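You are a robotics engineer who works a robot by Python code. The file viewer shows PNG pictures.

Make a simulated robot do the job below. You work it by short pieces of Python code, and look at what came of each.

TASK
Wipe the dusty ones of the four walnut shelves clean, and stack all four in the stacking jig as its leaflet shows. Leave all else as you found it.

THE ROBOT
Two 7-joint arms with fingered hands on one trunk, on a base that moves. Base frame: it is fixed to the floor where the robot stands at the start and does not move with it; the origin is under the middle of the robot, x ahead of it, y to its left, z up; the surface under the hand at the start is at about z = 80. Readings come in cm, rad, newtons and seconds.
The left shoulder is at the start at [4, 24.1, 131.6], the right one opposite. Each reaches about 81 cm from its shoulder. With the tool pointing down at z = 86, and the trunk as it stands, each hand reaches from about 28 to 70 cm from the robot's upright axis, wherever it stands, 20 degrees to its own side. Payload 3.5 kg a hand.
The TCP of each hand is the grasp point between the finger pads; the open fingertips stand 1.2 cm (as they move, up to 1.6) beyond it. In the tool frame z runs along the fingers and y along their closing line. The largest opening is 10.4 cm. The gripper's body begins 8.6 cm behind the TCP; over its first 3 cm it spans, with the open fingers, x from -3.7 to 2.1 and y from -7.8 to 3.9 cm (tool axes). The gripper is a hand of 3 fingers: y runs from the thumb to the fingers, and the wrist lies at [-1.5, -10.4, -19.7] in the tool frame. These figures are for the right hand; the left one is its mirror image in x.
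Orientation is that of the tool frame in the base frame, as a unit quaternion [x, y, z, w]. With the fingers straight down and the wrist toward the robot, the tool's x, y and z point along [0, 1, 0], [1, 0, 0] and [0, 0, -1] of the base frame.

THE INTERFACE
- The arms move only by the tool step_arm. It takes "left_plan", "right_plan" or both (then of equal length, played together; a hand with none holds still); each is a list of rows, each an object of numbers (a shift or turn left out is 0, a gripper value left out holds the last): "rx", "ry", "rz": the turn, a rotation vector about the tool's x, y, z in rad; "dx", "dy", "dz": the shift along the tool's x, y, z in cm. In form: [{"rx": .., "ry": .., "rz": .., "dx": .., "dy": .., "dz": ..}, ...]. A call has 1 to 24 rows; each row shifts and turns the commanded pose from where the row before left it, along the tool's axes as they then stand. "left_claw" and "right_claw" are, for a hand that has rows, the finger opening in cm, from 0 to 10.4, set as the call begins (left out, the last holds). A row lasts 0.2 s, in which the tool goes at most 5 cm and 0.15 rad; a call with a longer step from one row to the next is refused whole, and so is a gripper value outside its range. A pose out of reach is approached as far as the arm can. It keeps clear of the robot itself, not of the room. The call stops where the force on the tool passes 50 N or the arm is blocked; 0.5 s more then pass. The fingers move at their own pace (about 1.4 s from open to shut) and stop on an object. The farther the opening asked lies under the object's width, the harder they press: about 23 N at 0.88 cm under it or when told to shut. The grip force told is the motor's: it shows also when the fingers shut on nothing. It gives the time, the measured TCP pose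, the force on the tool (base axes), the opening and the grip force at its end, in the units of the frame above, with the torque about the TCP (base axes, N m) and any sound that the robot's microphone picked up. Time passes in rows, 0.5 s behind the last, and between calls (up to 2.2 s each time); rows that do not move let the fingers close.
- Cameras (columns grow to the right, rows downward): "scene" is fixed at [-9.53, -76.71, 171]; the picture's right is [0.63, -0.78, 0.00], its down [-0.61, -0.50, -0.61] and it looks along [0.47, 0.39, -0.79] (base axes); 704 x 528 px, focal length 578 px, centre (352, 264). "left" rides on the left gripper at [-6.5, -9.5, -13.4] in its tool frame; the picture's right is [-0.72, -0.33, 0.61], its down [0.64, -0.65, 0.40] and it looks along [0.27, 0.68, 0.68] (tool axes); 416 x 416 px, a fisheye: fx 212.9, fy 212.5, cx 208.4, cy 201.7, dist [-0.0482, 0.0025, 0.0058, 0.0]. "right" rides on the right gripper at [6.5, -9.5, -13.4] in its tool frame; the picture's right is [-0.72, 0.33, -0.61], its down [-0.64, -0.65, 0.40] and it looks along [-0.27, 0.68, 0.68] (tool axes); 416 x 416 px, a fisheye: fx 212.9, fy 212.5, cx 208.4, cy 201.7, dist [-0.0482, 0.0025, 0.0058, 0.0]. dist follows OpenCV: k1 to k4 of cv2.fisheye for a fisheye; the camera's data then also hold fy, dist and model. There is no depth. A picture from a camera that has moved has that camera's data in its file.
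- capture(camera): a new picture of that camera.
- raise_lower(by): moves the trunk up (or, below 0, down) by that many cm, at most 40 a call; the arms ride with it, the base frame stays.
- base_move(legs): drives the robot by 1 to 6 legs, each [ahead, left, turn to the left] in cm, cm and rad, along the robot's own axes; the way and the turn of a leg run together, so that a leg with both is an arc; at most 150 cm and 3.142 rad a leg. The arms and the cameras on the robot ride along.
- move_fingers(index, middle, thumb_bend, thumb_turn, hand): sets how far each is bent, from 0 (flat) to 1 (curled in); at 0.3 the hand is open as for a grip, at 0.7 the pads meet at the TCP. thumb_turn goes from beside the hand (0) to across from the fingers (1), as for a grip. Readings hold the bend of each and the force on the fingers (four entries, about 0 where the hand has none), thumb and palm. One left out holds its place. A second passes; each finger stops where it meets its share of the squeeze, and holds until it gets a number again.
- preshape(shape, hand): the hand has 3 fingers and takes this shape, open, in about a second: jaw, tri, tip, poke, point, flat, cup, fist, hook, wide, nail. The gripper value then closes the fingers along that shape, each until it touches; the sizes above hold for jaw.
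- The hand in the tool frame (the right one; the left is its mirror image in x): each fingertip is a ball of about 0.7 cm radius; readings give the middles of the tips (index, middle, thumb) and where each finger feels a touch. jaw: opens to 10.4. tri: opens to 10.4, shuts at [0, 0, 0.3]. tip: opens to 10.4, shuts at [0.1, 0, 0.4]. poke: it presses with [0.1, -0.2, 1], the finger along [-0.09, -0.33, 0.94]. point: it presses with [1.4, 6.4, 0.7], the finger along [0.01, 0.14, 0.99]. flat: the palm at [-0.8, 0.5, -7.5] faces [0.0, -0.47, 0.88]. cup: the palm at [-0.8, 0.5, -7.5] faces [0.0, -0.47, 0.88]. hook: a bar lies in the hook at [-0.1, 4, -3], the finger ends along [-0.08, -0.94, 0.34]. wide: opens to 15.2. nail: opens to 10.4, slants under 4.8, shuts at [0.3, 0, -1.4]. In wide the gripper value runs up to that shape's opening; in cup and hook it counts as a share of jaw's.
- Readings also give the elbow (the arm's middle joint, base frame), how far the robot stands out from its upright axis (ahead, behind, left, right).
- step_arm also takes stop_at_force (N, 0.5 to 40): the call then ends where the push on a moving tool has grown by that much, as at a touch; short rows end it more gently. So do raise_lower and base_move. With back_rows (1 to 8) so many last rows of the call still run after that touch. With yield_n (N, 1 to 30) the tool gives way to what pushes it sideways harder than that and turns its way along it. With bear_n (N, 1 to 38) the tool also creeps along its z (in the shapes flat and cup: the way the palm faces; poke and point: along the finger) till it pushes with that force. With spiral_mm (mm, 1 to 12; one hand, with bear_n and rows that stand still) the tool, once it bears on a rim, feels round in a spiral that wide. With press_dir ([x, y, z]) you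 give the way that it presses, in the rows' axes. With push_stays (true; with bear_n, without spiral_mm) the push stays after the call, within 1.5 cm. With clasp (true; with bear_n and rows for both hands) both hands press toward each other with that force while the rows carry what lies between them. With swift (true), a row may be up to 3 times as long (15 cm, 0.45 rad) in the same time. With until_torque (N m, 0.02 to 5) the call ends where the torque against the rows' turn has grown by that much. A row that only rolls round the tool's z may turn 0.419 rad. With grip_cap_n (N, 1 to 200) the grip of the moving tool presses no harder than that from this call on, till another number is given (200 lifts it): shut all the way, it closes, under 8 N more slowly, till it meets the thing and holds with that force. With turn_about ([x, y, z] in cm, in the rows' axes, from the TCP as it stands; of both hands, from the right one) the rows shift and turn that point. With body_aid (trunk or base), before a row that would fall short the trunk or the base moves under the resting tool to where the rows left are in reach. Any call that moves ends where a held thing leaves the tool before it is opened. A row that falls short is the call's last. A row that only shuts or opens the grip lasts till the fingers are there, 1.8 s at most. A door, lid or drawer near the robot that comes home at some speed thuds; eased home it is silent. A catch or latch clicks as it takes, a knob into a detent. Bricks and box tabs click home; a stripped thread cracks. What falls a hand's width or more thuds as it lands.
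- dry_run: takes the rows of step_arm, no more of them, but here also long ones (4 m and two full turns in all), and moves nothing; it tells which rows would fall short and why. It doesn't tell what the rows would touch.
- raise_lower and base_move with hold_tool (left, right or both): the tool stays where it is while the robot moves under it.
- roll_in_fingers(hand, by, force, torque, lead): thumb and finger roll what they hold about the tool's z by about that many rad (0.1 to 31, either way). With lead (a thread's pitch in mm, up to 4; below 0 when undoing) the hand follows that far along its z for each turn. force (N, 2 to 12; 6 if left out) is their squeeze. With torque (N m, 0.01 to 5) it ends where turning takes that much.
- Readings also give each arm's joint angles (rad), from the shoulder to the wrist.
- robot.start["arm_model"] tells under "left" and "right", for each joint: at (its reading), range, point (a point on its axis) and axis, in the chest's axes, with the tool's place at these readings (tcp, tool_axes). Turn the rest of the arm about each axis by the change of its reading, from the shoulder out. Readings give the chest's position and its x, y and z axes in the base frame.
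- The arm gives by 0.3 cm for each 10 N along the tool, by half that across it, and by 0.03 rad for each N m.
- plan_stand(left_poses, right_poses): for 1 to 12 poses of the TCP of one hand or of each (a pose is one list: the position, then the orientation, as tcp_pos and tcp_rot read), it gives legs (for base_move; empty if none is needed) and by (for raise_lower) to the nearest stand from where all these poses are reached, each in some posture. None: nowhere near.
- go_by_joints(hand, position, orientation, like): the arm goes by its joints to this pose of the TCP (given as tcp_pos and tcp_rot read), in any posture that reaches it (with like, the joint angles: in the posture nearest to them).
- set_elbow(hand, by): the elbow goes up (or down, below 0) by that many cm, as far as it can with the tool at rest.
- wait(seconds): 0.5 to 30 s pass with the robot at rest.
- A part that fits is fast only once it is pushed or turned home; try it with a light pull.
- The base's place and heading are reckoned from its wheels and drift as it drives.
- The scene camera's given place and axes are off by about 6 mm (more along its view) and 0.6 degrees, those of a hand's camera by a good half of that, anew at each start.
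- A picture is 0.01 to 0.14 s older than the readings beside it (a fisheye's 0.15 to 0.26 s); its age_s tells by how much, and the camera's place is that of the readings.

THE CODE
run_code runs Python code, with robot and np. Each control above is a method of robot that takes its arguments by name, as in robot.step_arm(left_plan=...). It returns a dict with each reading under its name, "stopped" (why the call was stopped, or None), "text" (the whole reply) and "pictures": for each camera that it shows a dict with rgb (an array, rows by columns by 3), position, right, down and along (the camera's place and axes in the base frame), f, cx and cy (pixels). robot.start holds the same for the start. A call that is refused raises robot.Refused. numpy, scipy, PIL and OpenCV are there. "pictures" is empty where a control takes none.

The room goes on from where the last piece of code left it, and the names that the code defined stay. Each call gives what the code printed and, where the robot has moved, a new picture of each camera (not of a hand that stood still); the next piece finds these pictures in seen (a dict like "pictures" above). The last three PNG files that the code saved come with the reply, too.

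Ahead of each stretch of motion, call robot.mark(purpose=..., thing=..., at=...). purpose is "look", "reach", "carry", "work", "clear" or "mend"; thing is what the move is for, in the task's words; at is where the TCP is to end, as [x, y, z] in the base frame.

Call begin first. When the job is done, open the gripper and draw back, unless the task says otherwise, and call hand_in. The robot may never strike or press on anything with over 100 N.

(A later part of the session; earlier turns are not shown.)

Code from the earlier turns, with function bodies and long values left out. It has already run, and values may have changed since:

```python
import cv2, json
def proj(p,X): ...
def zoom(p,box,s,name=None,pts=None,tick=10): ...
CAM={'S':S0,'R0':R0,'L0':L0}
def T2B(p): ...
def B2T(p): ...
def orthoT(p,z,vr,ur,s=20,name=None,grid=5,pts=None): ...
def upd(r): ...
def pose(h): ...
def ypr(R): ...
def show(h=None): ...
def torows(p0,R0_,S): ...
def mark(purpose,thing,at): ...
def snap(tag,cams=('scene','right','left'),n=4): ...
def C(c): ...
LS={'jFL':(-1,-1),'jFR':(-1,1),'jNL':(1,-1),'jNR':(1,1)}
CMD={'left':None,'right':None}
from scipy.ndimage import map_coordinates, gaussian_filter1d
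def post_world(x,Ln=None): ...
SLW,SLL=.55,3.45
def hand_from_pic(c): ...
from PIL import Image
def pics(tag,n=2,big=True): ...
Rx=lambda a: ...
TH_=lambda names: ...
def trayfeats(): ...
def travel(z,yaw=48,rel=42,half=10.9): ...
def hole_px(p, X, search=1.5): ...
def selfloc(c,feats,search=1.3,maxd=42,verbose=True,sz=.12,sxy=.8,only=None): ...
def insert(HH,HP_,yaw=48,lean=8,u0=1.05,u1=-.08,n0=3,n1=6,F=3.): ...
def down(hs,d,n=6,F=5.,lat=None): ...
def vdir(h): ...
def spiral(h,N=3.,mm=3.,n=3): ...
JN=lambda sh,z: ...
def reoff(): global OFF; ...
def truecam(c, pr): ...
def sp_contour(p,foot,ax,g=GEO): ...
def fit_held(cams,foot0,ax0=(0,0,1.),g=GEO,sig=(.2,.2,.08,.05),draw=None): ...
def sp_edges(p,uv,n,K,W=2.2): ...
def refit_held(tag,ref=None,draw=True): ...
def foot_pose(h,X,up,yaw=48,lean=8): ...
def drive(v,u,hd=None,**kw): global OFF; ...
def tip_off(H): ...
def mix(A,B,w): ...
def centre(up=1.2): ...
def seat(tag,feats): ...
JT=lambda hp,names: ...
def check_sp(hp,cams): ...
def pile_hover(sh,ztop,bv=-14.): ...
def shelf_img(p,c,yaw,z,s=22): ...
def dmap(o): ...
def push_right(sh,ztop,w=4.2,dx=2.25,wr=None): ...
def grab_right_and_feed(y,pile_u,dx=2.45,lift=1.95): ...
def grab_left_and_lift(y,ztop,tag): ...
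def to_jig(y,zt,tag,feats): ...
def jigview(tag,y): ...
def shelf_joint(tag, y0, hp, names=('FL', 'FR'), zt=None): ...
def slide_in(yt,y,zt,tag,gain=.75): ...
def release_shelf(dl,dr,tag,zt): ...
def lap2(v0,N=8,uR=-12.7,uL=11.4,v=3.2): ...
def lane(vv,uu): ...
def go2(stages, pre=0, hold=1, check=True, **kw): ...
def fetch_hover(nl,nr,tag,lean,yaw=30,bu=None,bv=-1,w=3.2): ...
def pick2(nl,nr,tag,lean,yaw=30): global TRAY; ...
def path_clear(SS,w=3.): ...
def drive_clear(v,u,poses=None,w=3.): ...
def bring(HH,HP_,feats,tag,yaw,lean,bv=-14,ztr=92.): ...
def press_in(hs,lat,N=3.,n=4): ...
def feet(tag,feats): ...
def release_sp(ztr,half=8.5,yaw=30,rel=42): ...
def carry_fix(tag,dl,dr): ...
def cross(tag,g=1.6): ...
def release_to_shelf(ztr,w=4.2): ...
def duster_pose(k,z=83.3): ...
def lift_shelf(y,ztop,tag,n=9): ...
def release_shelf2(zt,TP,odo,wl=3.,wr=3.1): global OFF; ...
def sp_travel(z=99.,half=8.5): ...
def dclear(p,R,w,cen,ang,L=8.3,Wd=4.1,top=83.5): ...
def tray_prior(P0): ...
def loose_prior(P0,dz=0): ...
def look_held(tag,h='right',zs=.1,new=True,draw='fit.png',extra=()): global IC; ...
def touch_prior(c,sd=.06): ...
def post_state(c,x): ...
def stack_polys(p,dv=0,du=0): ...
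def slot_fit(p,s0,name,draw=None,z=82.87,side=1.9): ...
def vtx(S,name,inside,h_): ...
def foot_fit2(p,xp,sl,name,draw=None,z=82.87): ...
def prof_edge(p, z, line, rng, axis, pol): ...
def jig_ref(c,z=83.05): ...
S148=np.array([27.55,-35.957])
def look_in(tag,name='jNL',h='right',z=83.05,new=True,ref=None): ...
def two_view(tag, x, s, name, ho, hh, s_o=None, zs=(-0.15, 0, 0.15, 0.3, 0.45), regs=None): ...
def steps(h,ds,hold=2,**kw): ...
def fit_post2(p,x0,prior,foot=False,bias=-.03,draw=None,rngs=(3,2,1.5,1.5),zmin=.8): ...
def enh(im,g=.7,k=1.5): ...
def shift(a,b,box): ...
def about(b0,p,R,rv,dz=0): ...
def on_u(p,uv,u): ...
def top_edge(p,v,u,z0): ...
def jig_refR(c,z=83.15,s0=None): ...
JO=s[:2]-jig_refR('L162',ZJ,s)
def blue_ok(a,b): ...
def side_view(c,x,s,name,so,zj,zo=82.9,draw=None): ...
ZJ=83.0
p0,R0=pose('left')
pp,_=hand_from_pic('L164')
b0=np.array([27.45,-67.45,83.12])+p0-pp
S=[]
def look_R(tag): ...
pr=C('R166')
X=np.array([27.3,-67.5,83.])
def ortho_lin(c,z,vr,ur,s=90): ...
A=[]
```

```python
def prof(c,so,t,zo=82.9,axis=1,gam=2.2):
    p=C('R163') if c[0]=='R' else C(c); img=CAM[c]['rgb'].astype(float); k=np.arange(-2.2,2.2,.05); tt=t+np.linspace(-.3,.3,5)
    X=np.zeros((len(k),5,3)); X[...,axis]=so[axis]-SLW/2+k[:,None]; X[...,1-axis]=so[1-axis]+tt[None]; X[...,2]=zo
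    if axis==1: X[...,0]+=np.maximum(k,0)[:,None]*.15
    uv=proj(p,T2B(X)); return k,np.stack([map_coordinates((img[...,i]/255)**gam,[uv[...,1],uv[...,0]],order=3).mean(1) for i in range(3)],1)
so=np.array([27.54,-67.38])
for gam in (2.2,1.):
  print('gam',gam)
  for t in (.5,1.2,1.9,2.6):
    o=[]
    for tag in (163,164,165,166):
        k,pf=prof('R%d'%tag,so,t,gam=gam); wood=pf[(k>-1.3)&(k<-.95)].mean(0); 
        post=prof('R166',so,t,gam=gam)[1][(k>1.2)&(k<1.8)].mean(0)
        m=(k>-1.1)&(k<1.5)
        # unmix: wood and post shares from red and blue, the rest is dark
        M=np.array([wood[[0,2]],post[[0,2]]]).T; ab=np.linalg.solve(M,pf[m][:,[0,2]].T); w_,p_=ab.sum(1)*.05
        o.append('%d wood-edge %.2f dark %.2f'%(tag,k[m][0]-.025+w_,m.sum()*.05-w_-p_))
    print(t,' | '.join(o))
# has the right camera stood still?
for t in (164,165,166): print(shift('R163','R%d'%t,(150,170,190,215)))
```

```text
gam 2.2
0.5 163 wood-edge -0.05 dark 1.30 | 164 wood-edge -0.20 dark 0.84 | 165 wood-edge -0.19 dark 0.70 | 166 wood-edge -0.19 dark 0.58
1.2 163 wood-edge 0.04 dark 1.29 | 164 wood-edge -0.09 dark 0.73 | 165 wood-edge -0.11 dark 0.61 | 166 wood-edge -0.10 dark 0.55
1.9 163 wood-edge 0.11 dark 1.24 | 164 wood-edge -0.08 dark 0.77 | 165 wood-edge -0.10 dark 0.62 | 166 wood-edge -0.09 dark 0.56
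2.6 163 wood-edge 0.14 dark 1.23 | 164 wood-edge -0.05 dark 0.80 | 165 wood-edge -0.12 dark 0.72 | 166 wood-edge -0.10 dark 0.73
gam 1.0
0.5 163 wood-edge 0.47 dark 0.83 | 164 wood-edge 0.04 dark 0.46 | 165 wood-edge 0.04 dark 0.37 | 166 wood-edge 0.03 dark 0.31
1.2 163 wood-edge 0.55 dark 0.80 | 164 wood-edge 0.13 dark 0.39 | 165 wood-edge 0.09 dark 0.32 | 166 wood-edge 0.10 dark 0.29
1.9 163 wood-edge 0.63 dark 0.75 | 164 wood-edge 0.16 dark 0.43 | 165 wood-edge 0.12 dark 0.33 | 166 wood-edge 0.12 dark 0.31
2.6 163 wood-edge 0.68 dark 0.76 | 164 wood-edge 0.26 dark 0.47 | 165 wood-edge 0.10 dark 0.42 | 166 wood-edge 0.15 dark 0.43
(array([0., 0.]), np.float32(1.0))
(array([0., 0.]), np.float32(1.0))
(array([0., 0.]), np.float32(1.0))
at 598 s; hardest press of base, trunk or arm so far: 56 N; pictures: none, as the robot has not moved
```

```python
def strip(c,s,name,z,ts=(.3,.8,1.3,1.8,2.3),gam=1.):
    sv,su=LS[name]; p=C(c); img=CAM[c]['rgb'].astype(float); k=np.arange(-1.,1.2,.03); out=[]
    for t in ts:
        X=np.zeros((len(k),7,3)); X[...,0]=s[0]-SLW/2+k[:,None]; X[...,1]=s[1]+su*(t+np.linspace(-.25,.25,7))[None]-su*np.maximum(k,0)[:,None]*.9; X[...,2]=z
        uv=proj(p,T2B(X)); pf=np.stack([map_coordinates((img[...,i]/255)**gam,[uv[...,1],uv[...,0]],order=3).mean(1) for i in range(3)],1)
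        wood=pf[(k>-.65)&(k<-.45)].mean(0); post=pf[(k>.8)&(k<1.)].mean(0); m=(k>-.5)&(k<.85)
        ab=np.linalg.solve(np.array([wood[[0,2]],post[[0,2]]]).T,pf[m][:,[0,2]].T); w_,p_=ab.sum(1)*.03
        out.append((k[m][0]-.015+w_,k[m][-1]+.015-p_))
    o=np.array(out); print(c,'wood ends',o[:,0].round(2),'post starts',o[:,1].round(2))
for gam in (1.,2.2):
    print('gam',gam)
    for t in (163,164,165,166):
        c='L%d'%t; strip(c,jig_refR(c,ZJ)+JO,'jNR',ZJ,gam=gam)
    JOL=S148-jig_ref('R148')
    for t in (148,149,151,153,154,155):
        c='R%d'%t; strip(c,jig_ref(c)+JOL,'jNL',83.05,gam=gam)
```

```text
gam 1.0
L163 wood ends [0.07 0.03 0.05 0.06 0.05] post starts [0.33 0.32 0.37 0.4  0.41]
L164 wood ends [ 0.02 -0.01 -0.02 -0.04 -0.05] post starts [0.15 0.12 0.13 0.14 0.15]
L165 wood ends [0.08 0.04 0.04 0.04 0.05] post starts [0.26 0.22 0.27 0.31 0.33]
L166 wood ends [ 0.01 -0.03 -0.04 -0.06 -0.05] post starts [0.11 0.08 0.1  0.11 0.13]
R148 wood ends [0.11 0.08 0.11 0.11 0.1 ] post starts [0.38 0.39 0.42 0.42 0.43]
R149 wood ends [-0.03 -0.06 -0.05 -0.1  -0.11] post starts [0.08 0.05 0.05 0.03 0.04]
R151 wood ends [0.07 0.06 0.08 0.08 0.07] post starts [0.32 0.3  0.32 0.33 0.34]
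R153 wood ends [-0.   -0.02 -0.02 -0.06 -0.11] post starts [0.14 0.11 0.09 0.05 0.04]
R154 wood ends [-0.02 -0.05 -0.04 -0.04 -0.05] post starts [0.12 0.09 0.09 0.1  0.09]
R155 wood ends [-0.02 -0.04 -0.03 -0.04 -0.07] post starts [0.11 0.09 0.1  0.1  0.05]
gam 2.2
L163 wood ends [-0.04 -0.08 -0.09 -0.09 -0.1 ] post starts [0.36 0.36 0.42 0.46 0.46]
L164 wood ends [-0.06 -0.1  -0.12 -0.15 -0.16] post starts [0.17 0.17 0.2  0.21 0.23]
L165 wood ends [-0.02 -0.06 -0.07 -0.09 -0.09] post starts [0.3  0.28 0.34 0.39 0.41]
L166 wood ends [-0.06 -0.11 -0.13 -0.16 -0.16] post starts [0.13 0.12 0.16 0.17 0.2 ]
R148 wood ends [-0.01 -0.05 -0.04 -0.03 -0.06] post starts [0.44 0.47 0.5  0.51 0.51]
R149 wood ends [-0.1  -0.13 -0.11 -0.17 -0.2 ] post starts [0.15 0.13 0.13 0.12 0.13]
R151 wood ends [-0.05 -0.06 -0.03 -0.05 -0.05] post starts [0.41 0.4  0.42 0.44 0.44]
R153 wood ends [-0.08 -0.09 -0.08 -0.12 -0.18] post starts [0.23 0.2  0.17 0.14 0.13]
R154 wood ends [-0.09 -0.12 -0.1  -0.12 -0.13] post starts [0.22 0.19 0.18 0.18 0.17]
R155 wood ends [-0.09 -0.1  -0.09 -0.11 -0.14] post starts [0.2  0.17 0.18 0.18 0.13]
at 598 s; hardest press of base, trunk or arm so far: 56 N; pictures: none, as the robot has not moved
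```

```python
def uedge(c,s,name,z,gam=1.):
    sv,su=LS[name]; p=C(c); img=CAM[c]['rgb'].astype(float); o=B2T(p['position']); out=[]
    def pf_(k,dv):
        X=np.zeros((len(k),5,3)); X[...,0]=s[0]-SLW/2+dv+np.linspace(-.06,.06,5)[None]; X[...,1]=s[1]+su*(-SLW/2+k[:,None]); X[...,2]=z
        uv=proj(p,T2B(X)); return np.stack([map_coordinates((img[...,i]/255)**gam,[uv[...,1],uv[...,0]],order=3).mean(1) for i in range(3)],1)
    # outer corner edge: cross it along v at fixed places outside the slot's side wall
    for du in (-.3,-.6,-.9):
        k=np.arange(-.9,1.6,.03); X=np.zeros((len(k),5,3)); X[...,0]=s[0]-SLW/2+k[:,None]; X[...,1]=s[1]+su*(-SLW/2+du+np.linspace(-.1,.1,5)[None]); X[...,2]=z
        uv=proj(p,T2B(X)); pf=np.stack([map_coordinates((img[...,i]/255)**gam,[uv[...,1],uv[...,0]],order=3).mean(1) for i in range(3)],1)
        c0=-du*.55; wood=pf[(k>c0-.7)&(k<c0-.5)].mean(0); post=pf[(k>c0+.6)&(k<c0+.8)].mean(0); m=(k>c0-.5)&(k<c0+.6)
        a=(pf[m,0]-post[0])/(wood[0]-post[0]); out.append(k[m][0]-.015+a.sum()*.03)
    e=[]
    for dv in (.25,.4):
        k=np.arange(2.,4.6,.03); pf=pf_(k,dv); wood=pf[k>4.2].mean(0); post=pf[(k>2.2)&(k<2.6)].mean(0); m=(k>2.6)&(k<4.2)
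        ab=np.linalg.solve(np.array([wood[[0,2]],post[[0,2]]]).T,pf[m][:,[0,2]].T); w_,p_=ab.sum(1)*.03; e+=[k[m][0]+p_,k[m][-1]-w_]
    print(c,'corner edge v at u=-.3,-.6,-.9',np.round(out,2),'leg end post/wood',np.round(e,2),'cam',((o-np.r_[s[:2],z])*[1,su,1]).round(1))
for gam in (1.,2.2):
    print('gam',gam)
    for t in (163,164,165,166):
        c='L%d'%t; uedge(c,jig_refR(c,ZJ)+JO,'jNR',ZJ,gam=gam)
    for t in (148,149,151,153,154,155):
        c='R%d'%t; uedge(c,jig_ref(c)+JOL,'jNL',83.05,gam=gam)
```

```text
gam 1.0
L163 corner edge v at u=-.3,-.6,-.9 [0.45 0.56 0.77] leg end post/wood [3.18 3.25 3.16 3.28] cam [-8.7  7.2 31.1]
L164 corner edge v at u=-.3,-.6,-.9 [0.32 0.53 0.7 ] leg end post/wood [3.37 3.5  3.32 3.55] cam [-8.7  7.4 30.2]
L165 corner edge v at u=-.3,-.6,-.9 [0.44 0.63 0.77] leg end post/wood [3.34 3.43 3.33 3.49] cam [-8.4  7.7 30. ]
L166 corner edge v at u=-.3,-.6,-.9 [0.28 0.48 0.6 ] leg end post/wood [3.34 3.43 3.31 3.45] cam [-8.5  7.7 30.1]
R148 corner edge v at u=-.3,-.6,-.9 [0.42 0.62 0.8 ] leg end post/wood [3.11 3.25 3.21 3.29] cam [-9.   6.8 31.7]
R149 corner edge v at u=-.3,-.6,-.9 [0.2  0.4  0.58] leg end post/wood [3.38 3.43 3.34 3.43] cam [-9.   6.8 30.5]
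R151 corner edge v at u=-.3,-.6,-.9 [0.33 0.53 0.7 ] leg end post/wood [3.41 3.46 3.44 3.48] cam [-8.7  6.8 30.5]
R153 corner edge v at u=-.3,-.6,-.9 [0.18 0.41 0.62] leg end post/wood [3.26 3.4  3.19 3.39] cam [-8.9  6.9 30.1]
R154 corner edge v at u=-.3,-.6,-.9 [0.11 0.32 0.55] leg end post/wood [3.28 3.38 3.2  3.35] cam [-7.5  8.4 29.7]
R155 corner edge v at u=-.3,-.6,-.9 [0.18 0.36 0.54] leg end post/wood [3.32 3.4  3.21 3.35] cam [-6.1  9.7 29.3]
gam 2.2
L163 corner edge v at u=-.3,-.6,-.9 [0.45 0.53 0.74] leg end post/wood [3.25 3.32 3.08 3.34] cam [-8.7  7.2 31.1]
L164 corner edge v at u=-.3,-.6,-.9 [0.28 0.5  0.66] leg end post/wood [3.26 3.55 3.18 3.65] cam [-8.7  7.4 30.2]
L165 corner edge v at u=-.3,-.6,-.9 [0.41 0.61 0.74] leg end post/wood [3.28 3.51 3.23 3.58] cam [-8.4  7.7 30. ]
L166 corner edge v at u=-.3,-.6,-.9 [0.24 0.46 0.57] leg end post/wood [3.24 3.49 3.19 3.52] cam [-8.5  7.7 30.1]
R148 corner edge v at u=-.3,-.6,-.9 [0.36 0.58 0.75] leg end post/wood [3.27 3.38 3.19 3.37] cam [-9.   6.8 31.7]
R149 corner edge v at u=-.3,-.6,-.9 [0.15 0.34 0.52] leg end post/wood [3.31 3.48 3.25 3.5 ] cam [-9.   6.8 30.5]
R151 corner edge v at u=-.3,-.6,-.9 [0.28 0.48 0.65] leg end post/wood [3.39 3.52 3.38 3.53] cam [-8.7  6.8 30.5]
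R153 corner edge v at u=-.3,-.6,-.9 [0.13 0.36 0.57] leg end post/wood [3.15 3.48 3.06 3.49] cam [-8.9  6.9 30.1]
R154 corner edge v at u=-.3,-.6,-.9 [0.06 0.27 0.5 ] leg end post/wood [3.2  3.45 3.09 3.46] cam [-7.5  8.4 29.7]
R155 corner edge v at u=-.3,-.6,-.9 [0.13 0.31 0.48] leg end post/wood [3.24 3.46 3.1  3.43] cam [-6.1  9.7 29.3]
at 598 s; hardest press of base, trunk or arm so far: 56 N; pictures: none, as the robot has not moved
```

```python
r=steps('left',[(0,-.08,.17),(0,-.05,.12),(0,0,.08),(0,0,.05),(0,0,0),(0,0,-.14),(0,0,-.14),(0,0,-.12)]); show('left')
s=look_R(167); c='L167'
strip(c,s,'jNR',ZJ); uedge(c,s,'jNR',ZJ); print(shift('R166','R167',(236,124,256,147)))
```

```text
left [ 27.28 -68.81  99.62] ypr [-89.2   6.   -2.9] F [ 0.  -0.1  0. ] Tq [0.01, 0.0, -0.03] open 0.0 grip 8.7 ff [6.1, 2.4, 0.0, 0.0, 8.4, 0.0]
    q [0.988, 0.661, -0.96, 1.637, 1.44, -1.269, -0.846] elbow [  4.7 -42.2 116.3]
    stopped: None t 599.8 ['left_touch: [[-0.6, -0.05, 0.39], [1.07, 0.12, 0.38], [-0.05, -0.59, 0.31]]']
hand [ 27.2  -68.84  99.6 ] slot [ 27.48 -67.16  83.  ] outer corner [ 27.2  -67.43]
L167 wood ends [ 0.02 -0.01 -0.03 -0.03 -0.02] post starts [0.13 0.13 0.13 0.17 0.19]
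L167 corner edge v at u=-.3,-.6,-.9 [0.22 0.39 0.54] leg end post/wood [3.23 3.37 3.14 3.37] cam [-8.4  7.4 29.7]
(array([-1.17,  1.  ]), np.float32(0.97))
at 600 s; hardest press of base, trunk or arm so far: 56 N; pictures: scene, a.png
```

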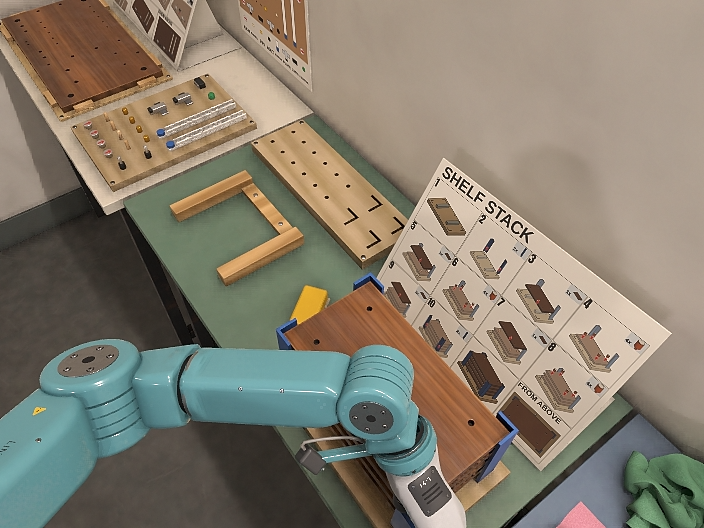

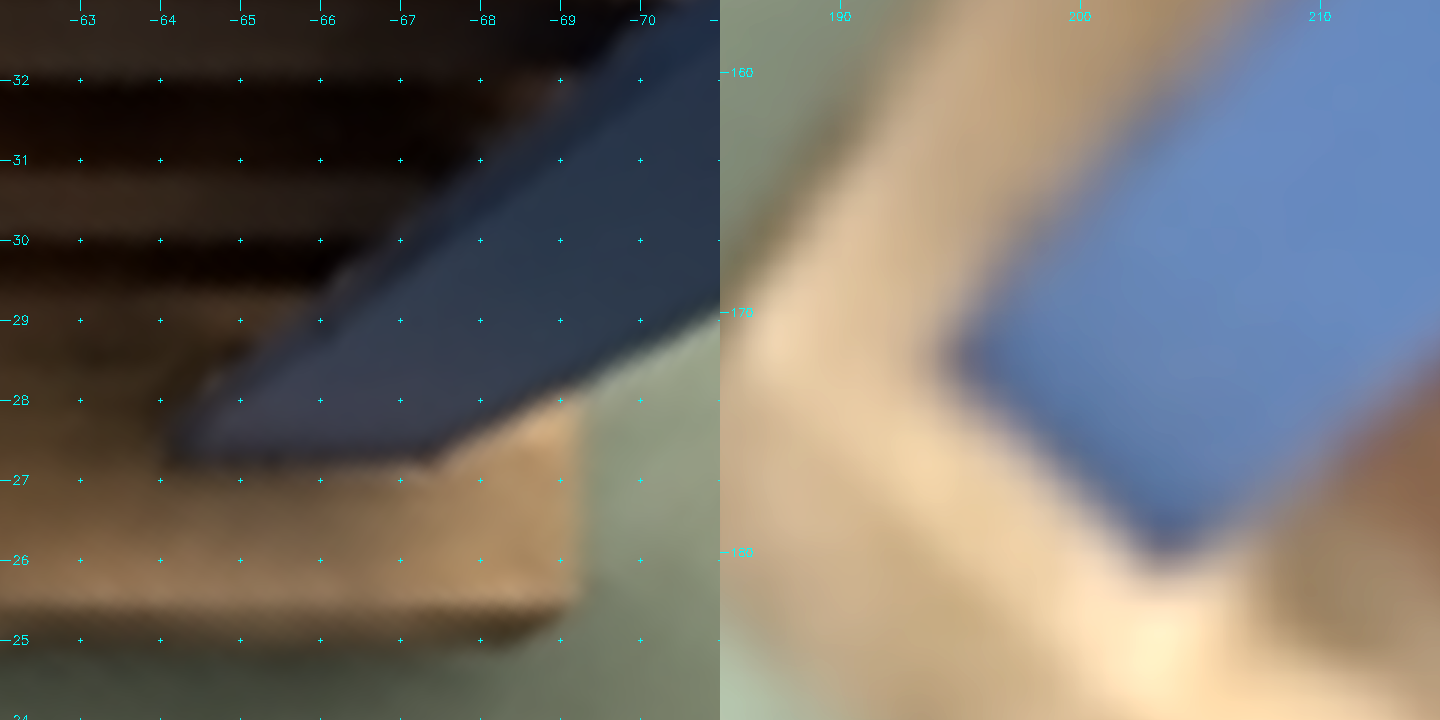

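```python
CMD['left']=None
p0,R0=pose('left'); pp,_=hand_from_pic('L167'); b0=np.array([27.3,-67.35,82.85])+p0-pp
rv=np.radians([-4.7,5.4,.3])
S=[about(b0,p0,R0,rv*t,-.2*t) for t in (.07,.2,.36,.52,.68,.83,.94,1.)]
print(S[-1][0].round(2),ypr(S[-1][1]).round(1))
r=upd(robot.step_arm(left_plan=torows(p0,R0,S)+[{'dx':0.}],bear_n=2)); show('left')
s=look_R(168)
zoom(C('R168'),(170,90,290,190),8,'o1.png'); zoom(C('L168'),(180,200,320,310),8,'o2.png')
```

```text
[ 28.86 -67.43  99.42] [-88.6   0.5   1.7]
left [ 28.93 -67.58  98.9 ] ypr [-89.    0.6   1.4] F [-0.8 -0.3  2.2] Tq [0.0, 0.03, -0.01] open 0.0 grip 9.5 ff [6.3, 2.7, 0.0, 0.0, 12.3, 0.1]
    q [1.0, 0.62, -0.918, 1.429, 1.58, -1.321, -0.997] elbow [  5.6 -43.2 115.9]
    stopped: None t 601.8 ['left_touch: [[-0.69, 0.0, 0.57], [1.09, 0.11, 0.3], [-0.17, -0.67, 0.61]]']
hand [ 28.84 -67.57  99.05] slot [ 27.61 -67.23  83.  ] outer corner [ 27.33 -67.51]
at 602 s; hardest press of base, trunk or arm so far: 56 N; pictures: scene, left, a.png, o1.png, o2.png
```

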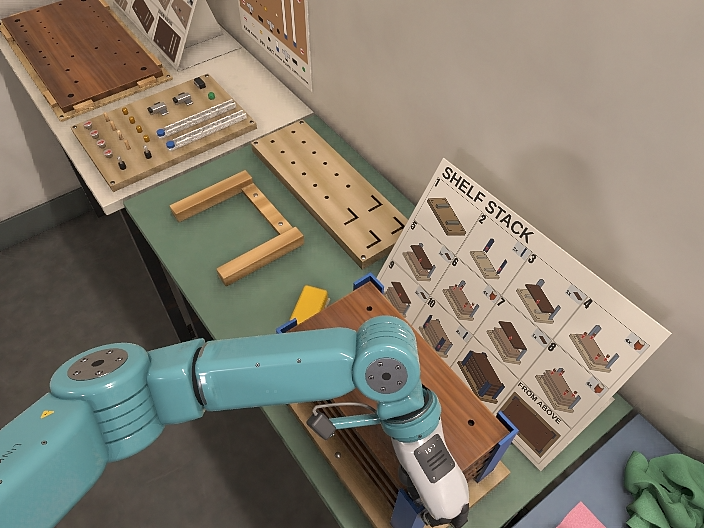

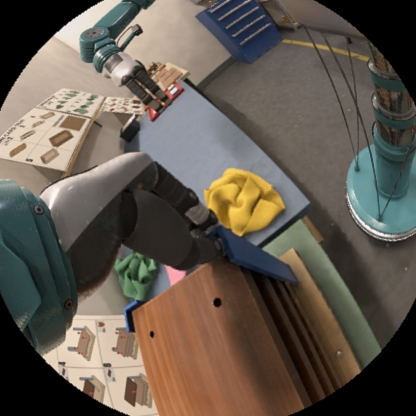

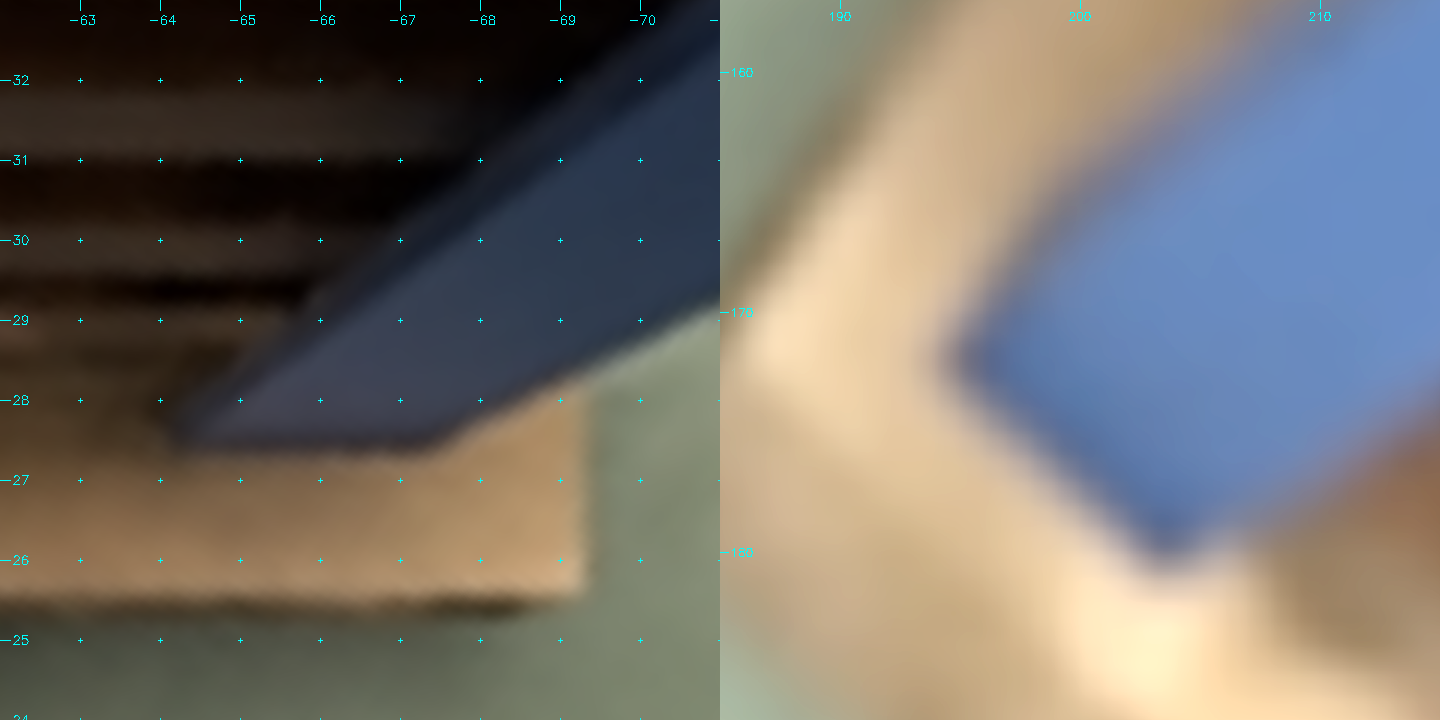

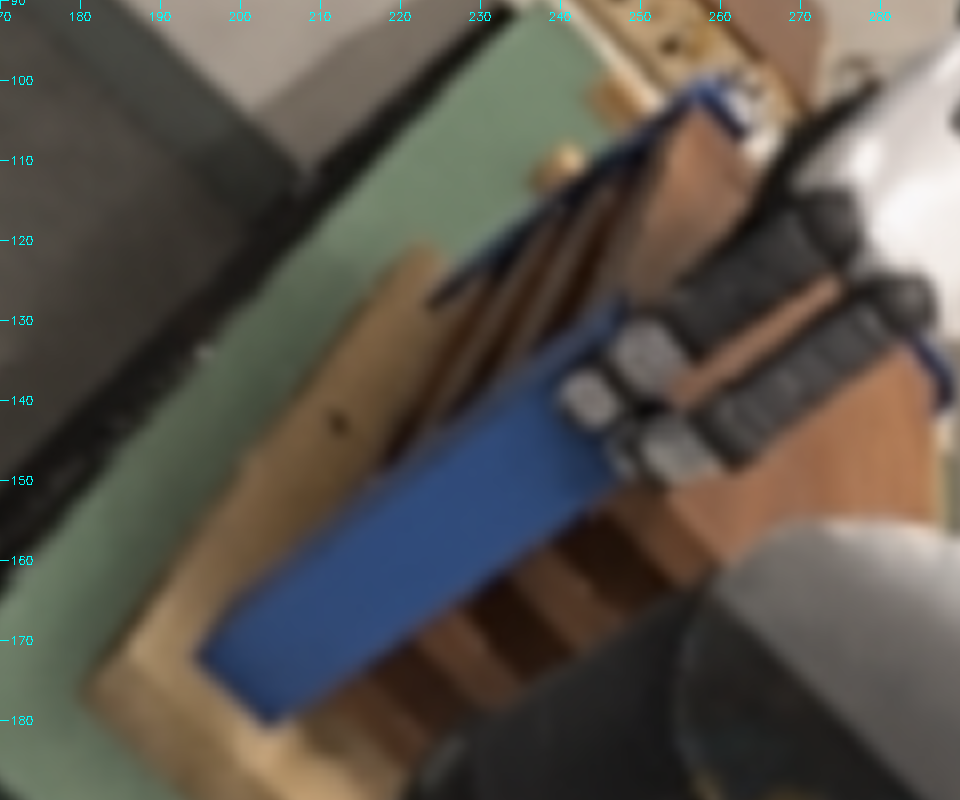

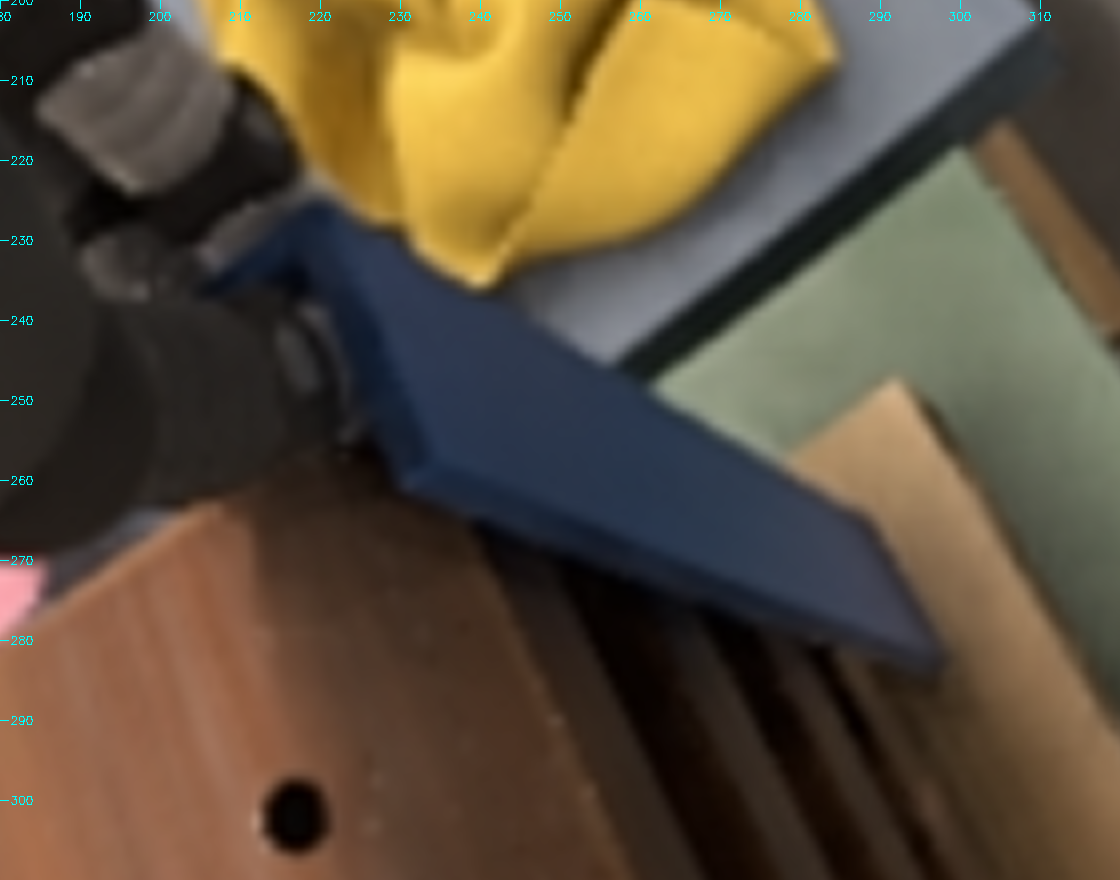

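```python
mark('clear','front post',(28.9,-67.5,102.5))
r=steps('left',[(0,0,.12),(0,0,.05),(0,0,0),(0,0,0),(0,0,.5),(0,0,1.1),(0,0,1.1),(0,0,.6)],hold=1,left_claw=2.4); show('left')
pics(169,10)
zoom(C('R169'),(170,90,290,190),8,'o1.png')
```

```text
left [ 28.94 -67.67 102.27] ypr [-89.    0.9   1.4] F [ 0.5  0.8 -0.4] Tq [0.0, 0.0, 0.02] open 2.39 grip 0.1 ff [0.1, 0.0, 0.0, 0.0, 0.0, 0.0]
    q [1.049, 0.632, -0.899, 1.47, 1.595, -1.372, -0.937] elbow [  6.  -43.1 117.2]
    stopped: None t 604.6 []
at 605 s; hardest press of base, trunk or arm so far: 56 N; pictures: scene, left, s.png, h.png, o1.png
```

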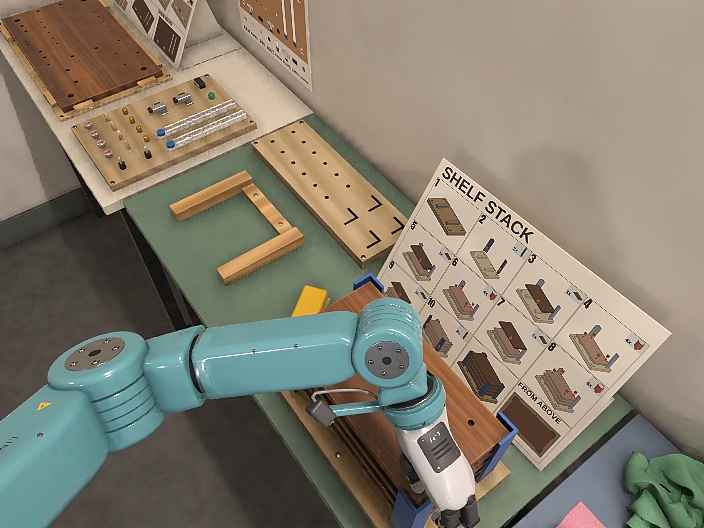

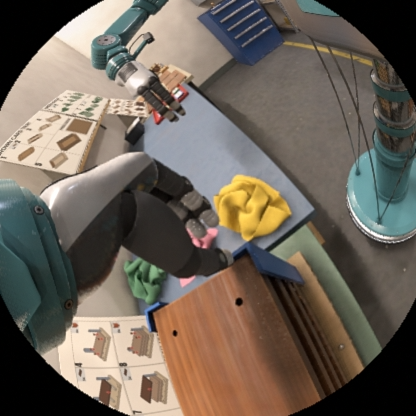

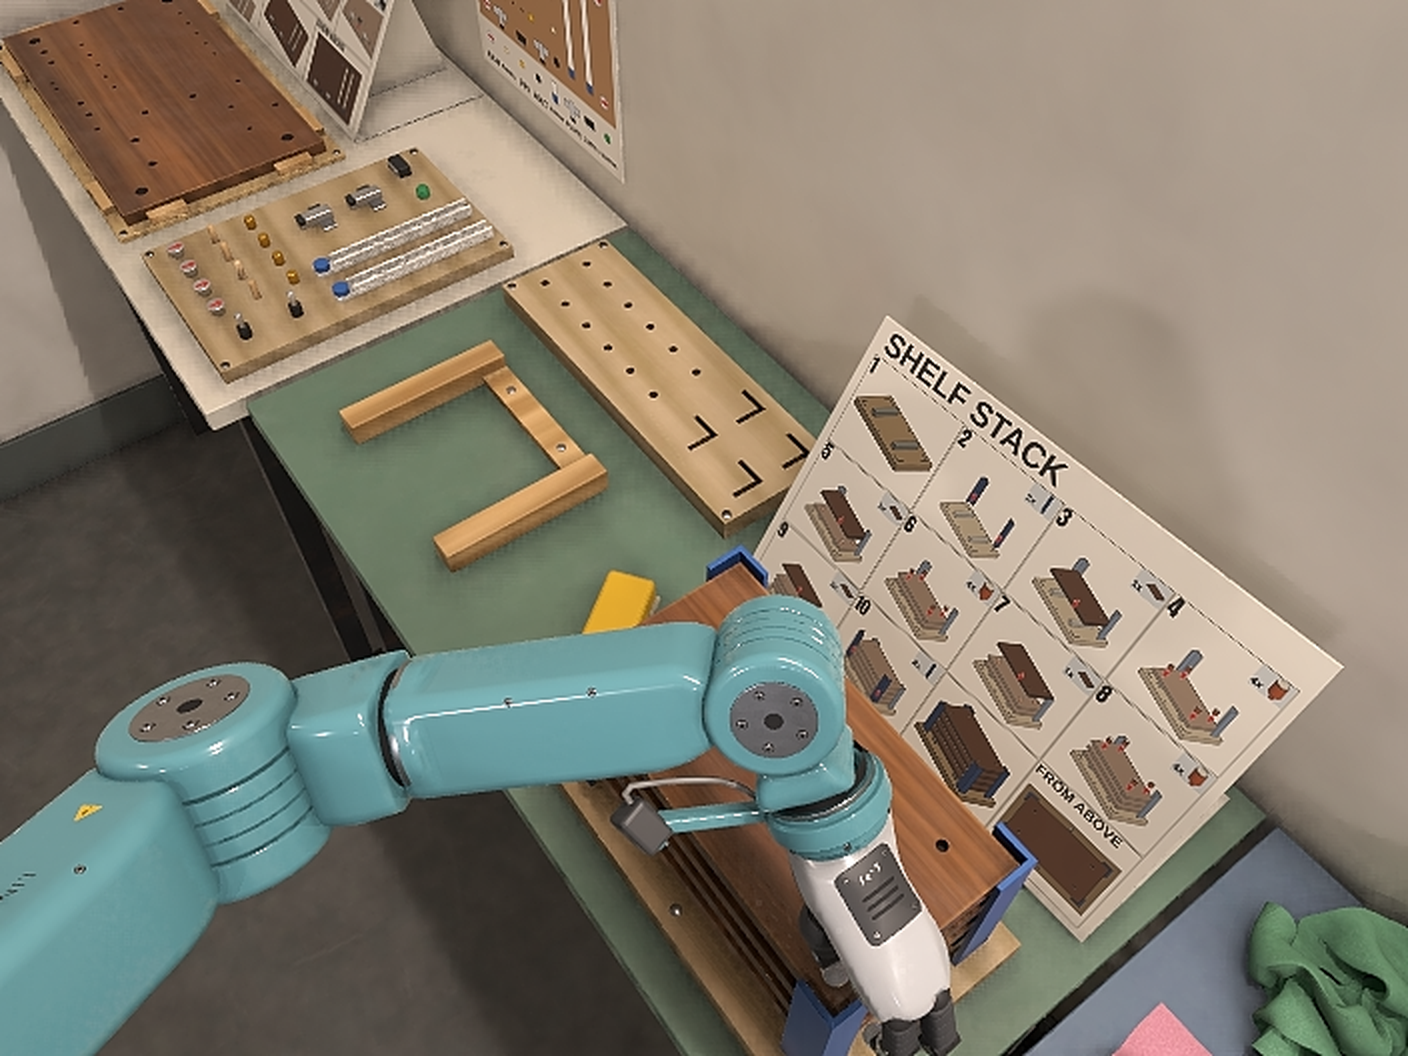

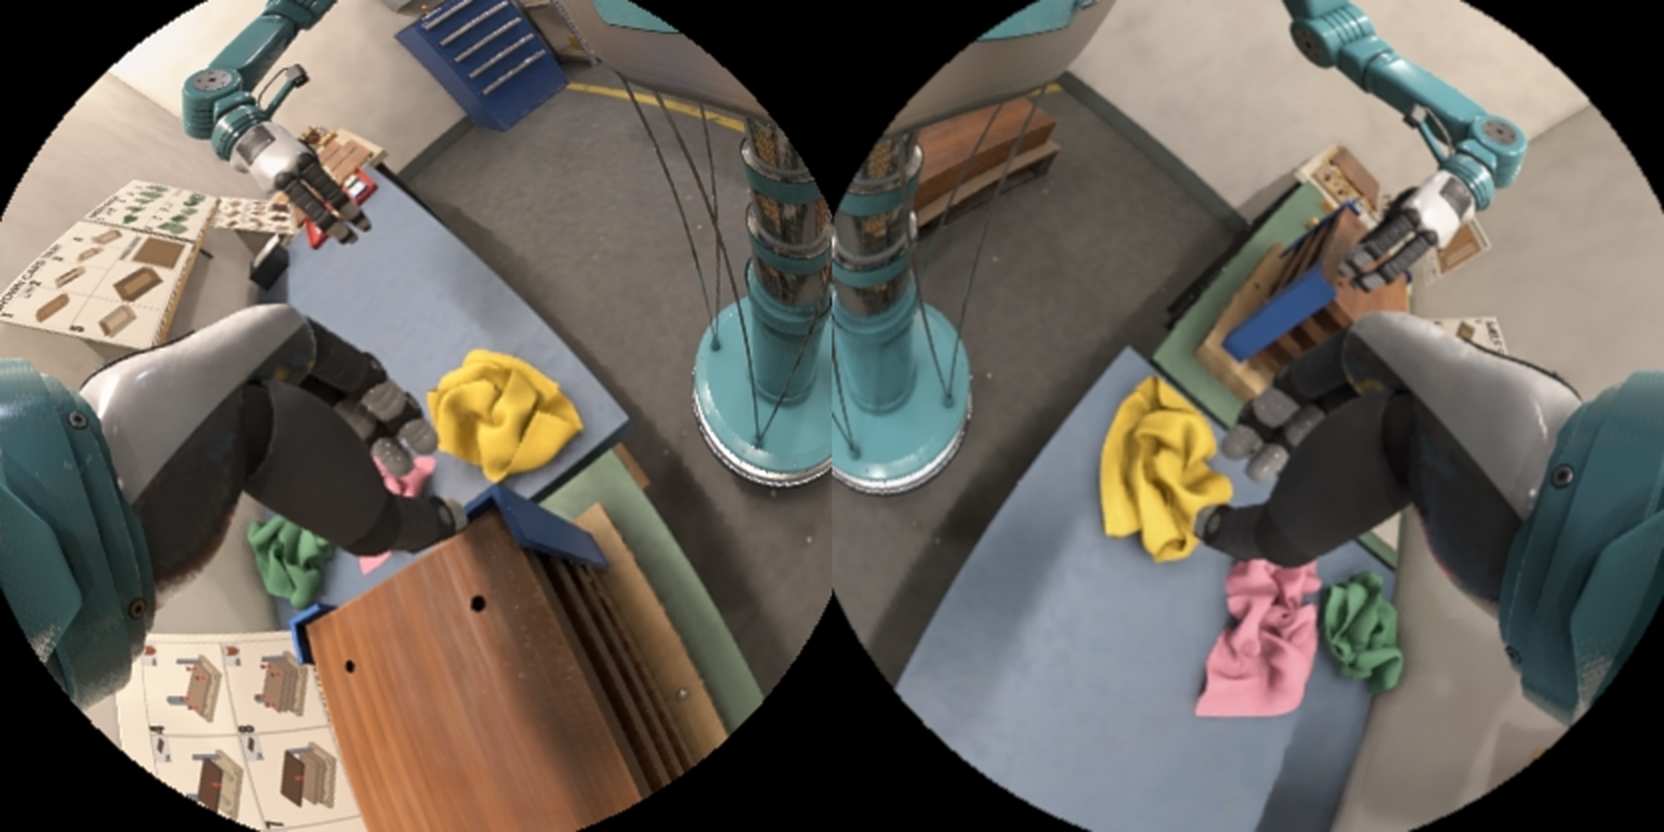

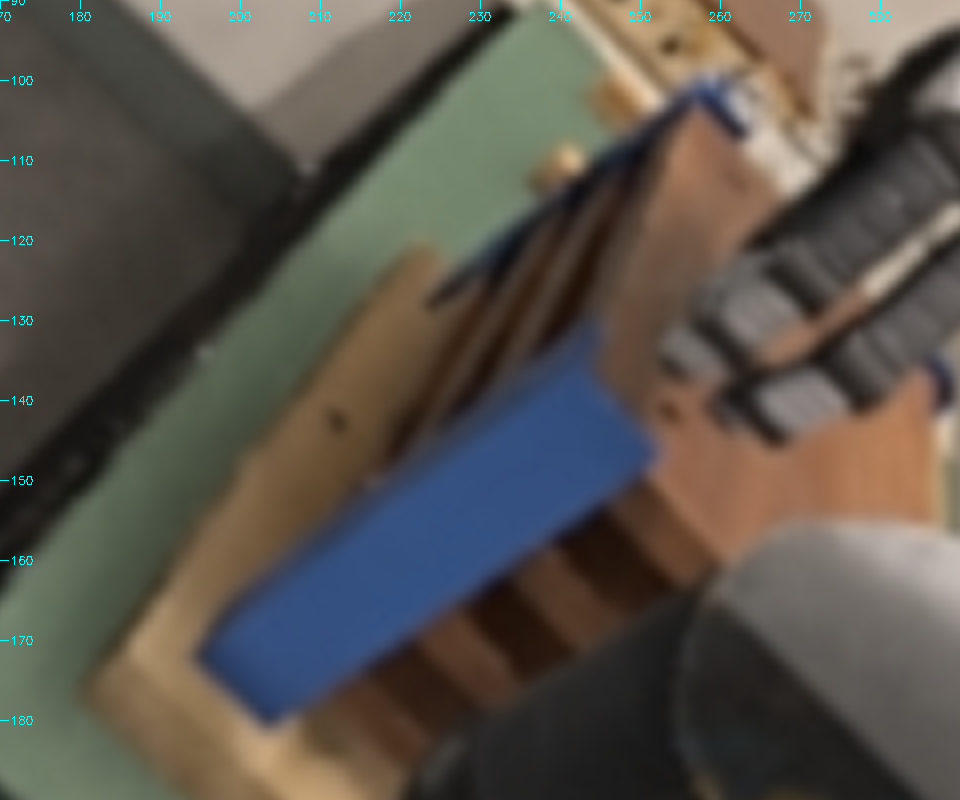

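```python
p=C('R169')
def top_edge_b(p,v,u,z0):
    ks=np.arange(z0-1.5,z0+1.5,.03); uv=proj(p,T2B(np.array([(v,u,k) for k in ks])))
    c=np.stack([map_coordinates(p['rgb'][...,i].astype(float),[uv[:,1],uv[:,0]],order=3) for i in range(3)],1); g=gaussian_filter1d(c[:,0],3,order=1); return ks[int(np.argmax(g))].round(2)
print('post top (inner edge)',[top_edge_b(p,v,-67.38+.21,98.5) for v in (28.6,29.3,30.)],'shelf edge',[top_edge_b(p,v,-67.05,97.4) for v in (31.5,32.5,33.5)])
pl_=C('L169')
for nm,x0 in (('NR',np.r_[27.6,-67.25,81.0,0,0,-np.pi/2]),):
    xs=fit_post2(pl_,x0,lambda y:[(y[0]-x0[0])/.1,(y[1]-x0[1])/.1,y[3]/.012,y[4]/.012,(y[5]-x0[5])/.02],draw='fit.png',zmin=2.5); print(nm,post_world(xs)[1][:,2].round(2))
A=[enh(orthoT(C(c),97.5,(27,45),(-68,-50),38,None,0),.8,1.5) for c in ('L162','L163','L168','L169')]
Image.fromarray(np.vstack([np.hstack(A[:2]),np.hstack(A[2:])])).save('a.png')
```

```text
post top (inner edge) [np.float64(98.23), np.float64(98.95), np.float64(99.61)] shelf edge [np.float64(97.61), np.float64(97.55), np.float64(96.11)]
post [ 27.44 -67.36  81.29] tilt [-2.300e-01  7.000e-02 -8.945e+01] n 30 med 0.25 sd [0.09 0.15 0.36] [0.62 0.34 0.84]
NR [98.94 98.94 98.94 98.94 98.93 98.93]
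at 605 s; hardest press of base, trunk or arm so far: 56 N; pictures: fit.png, a.png
```

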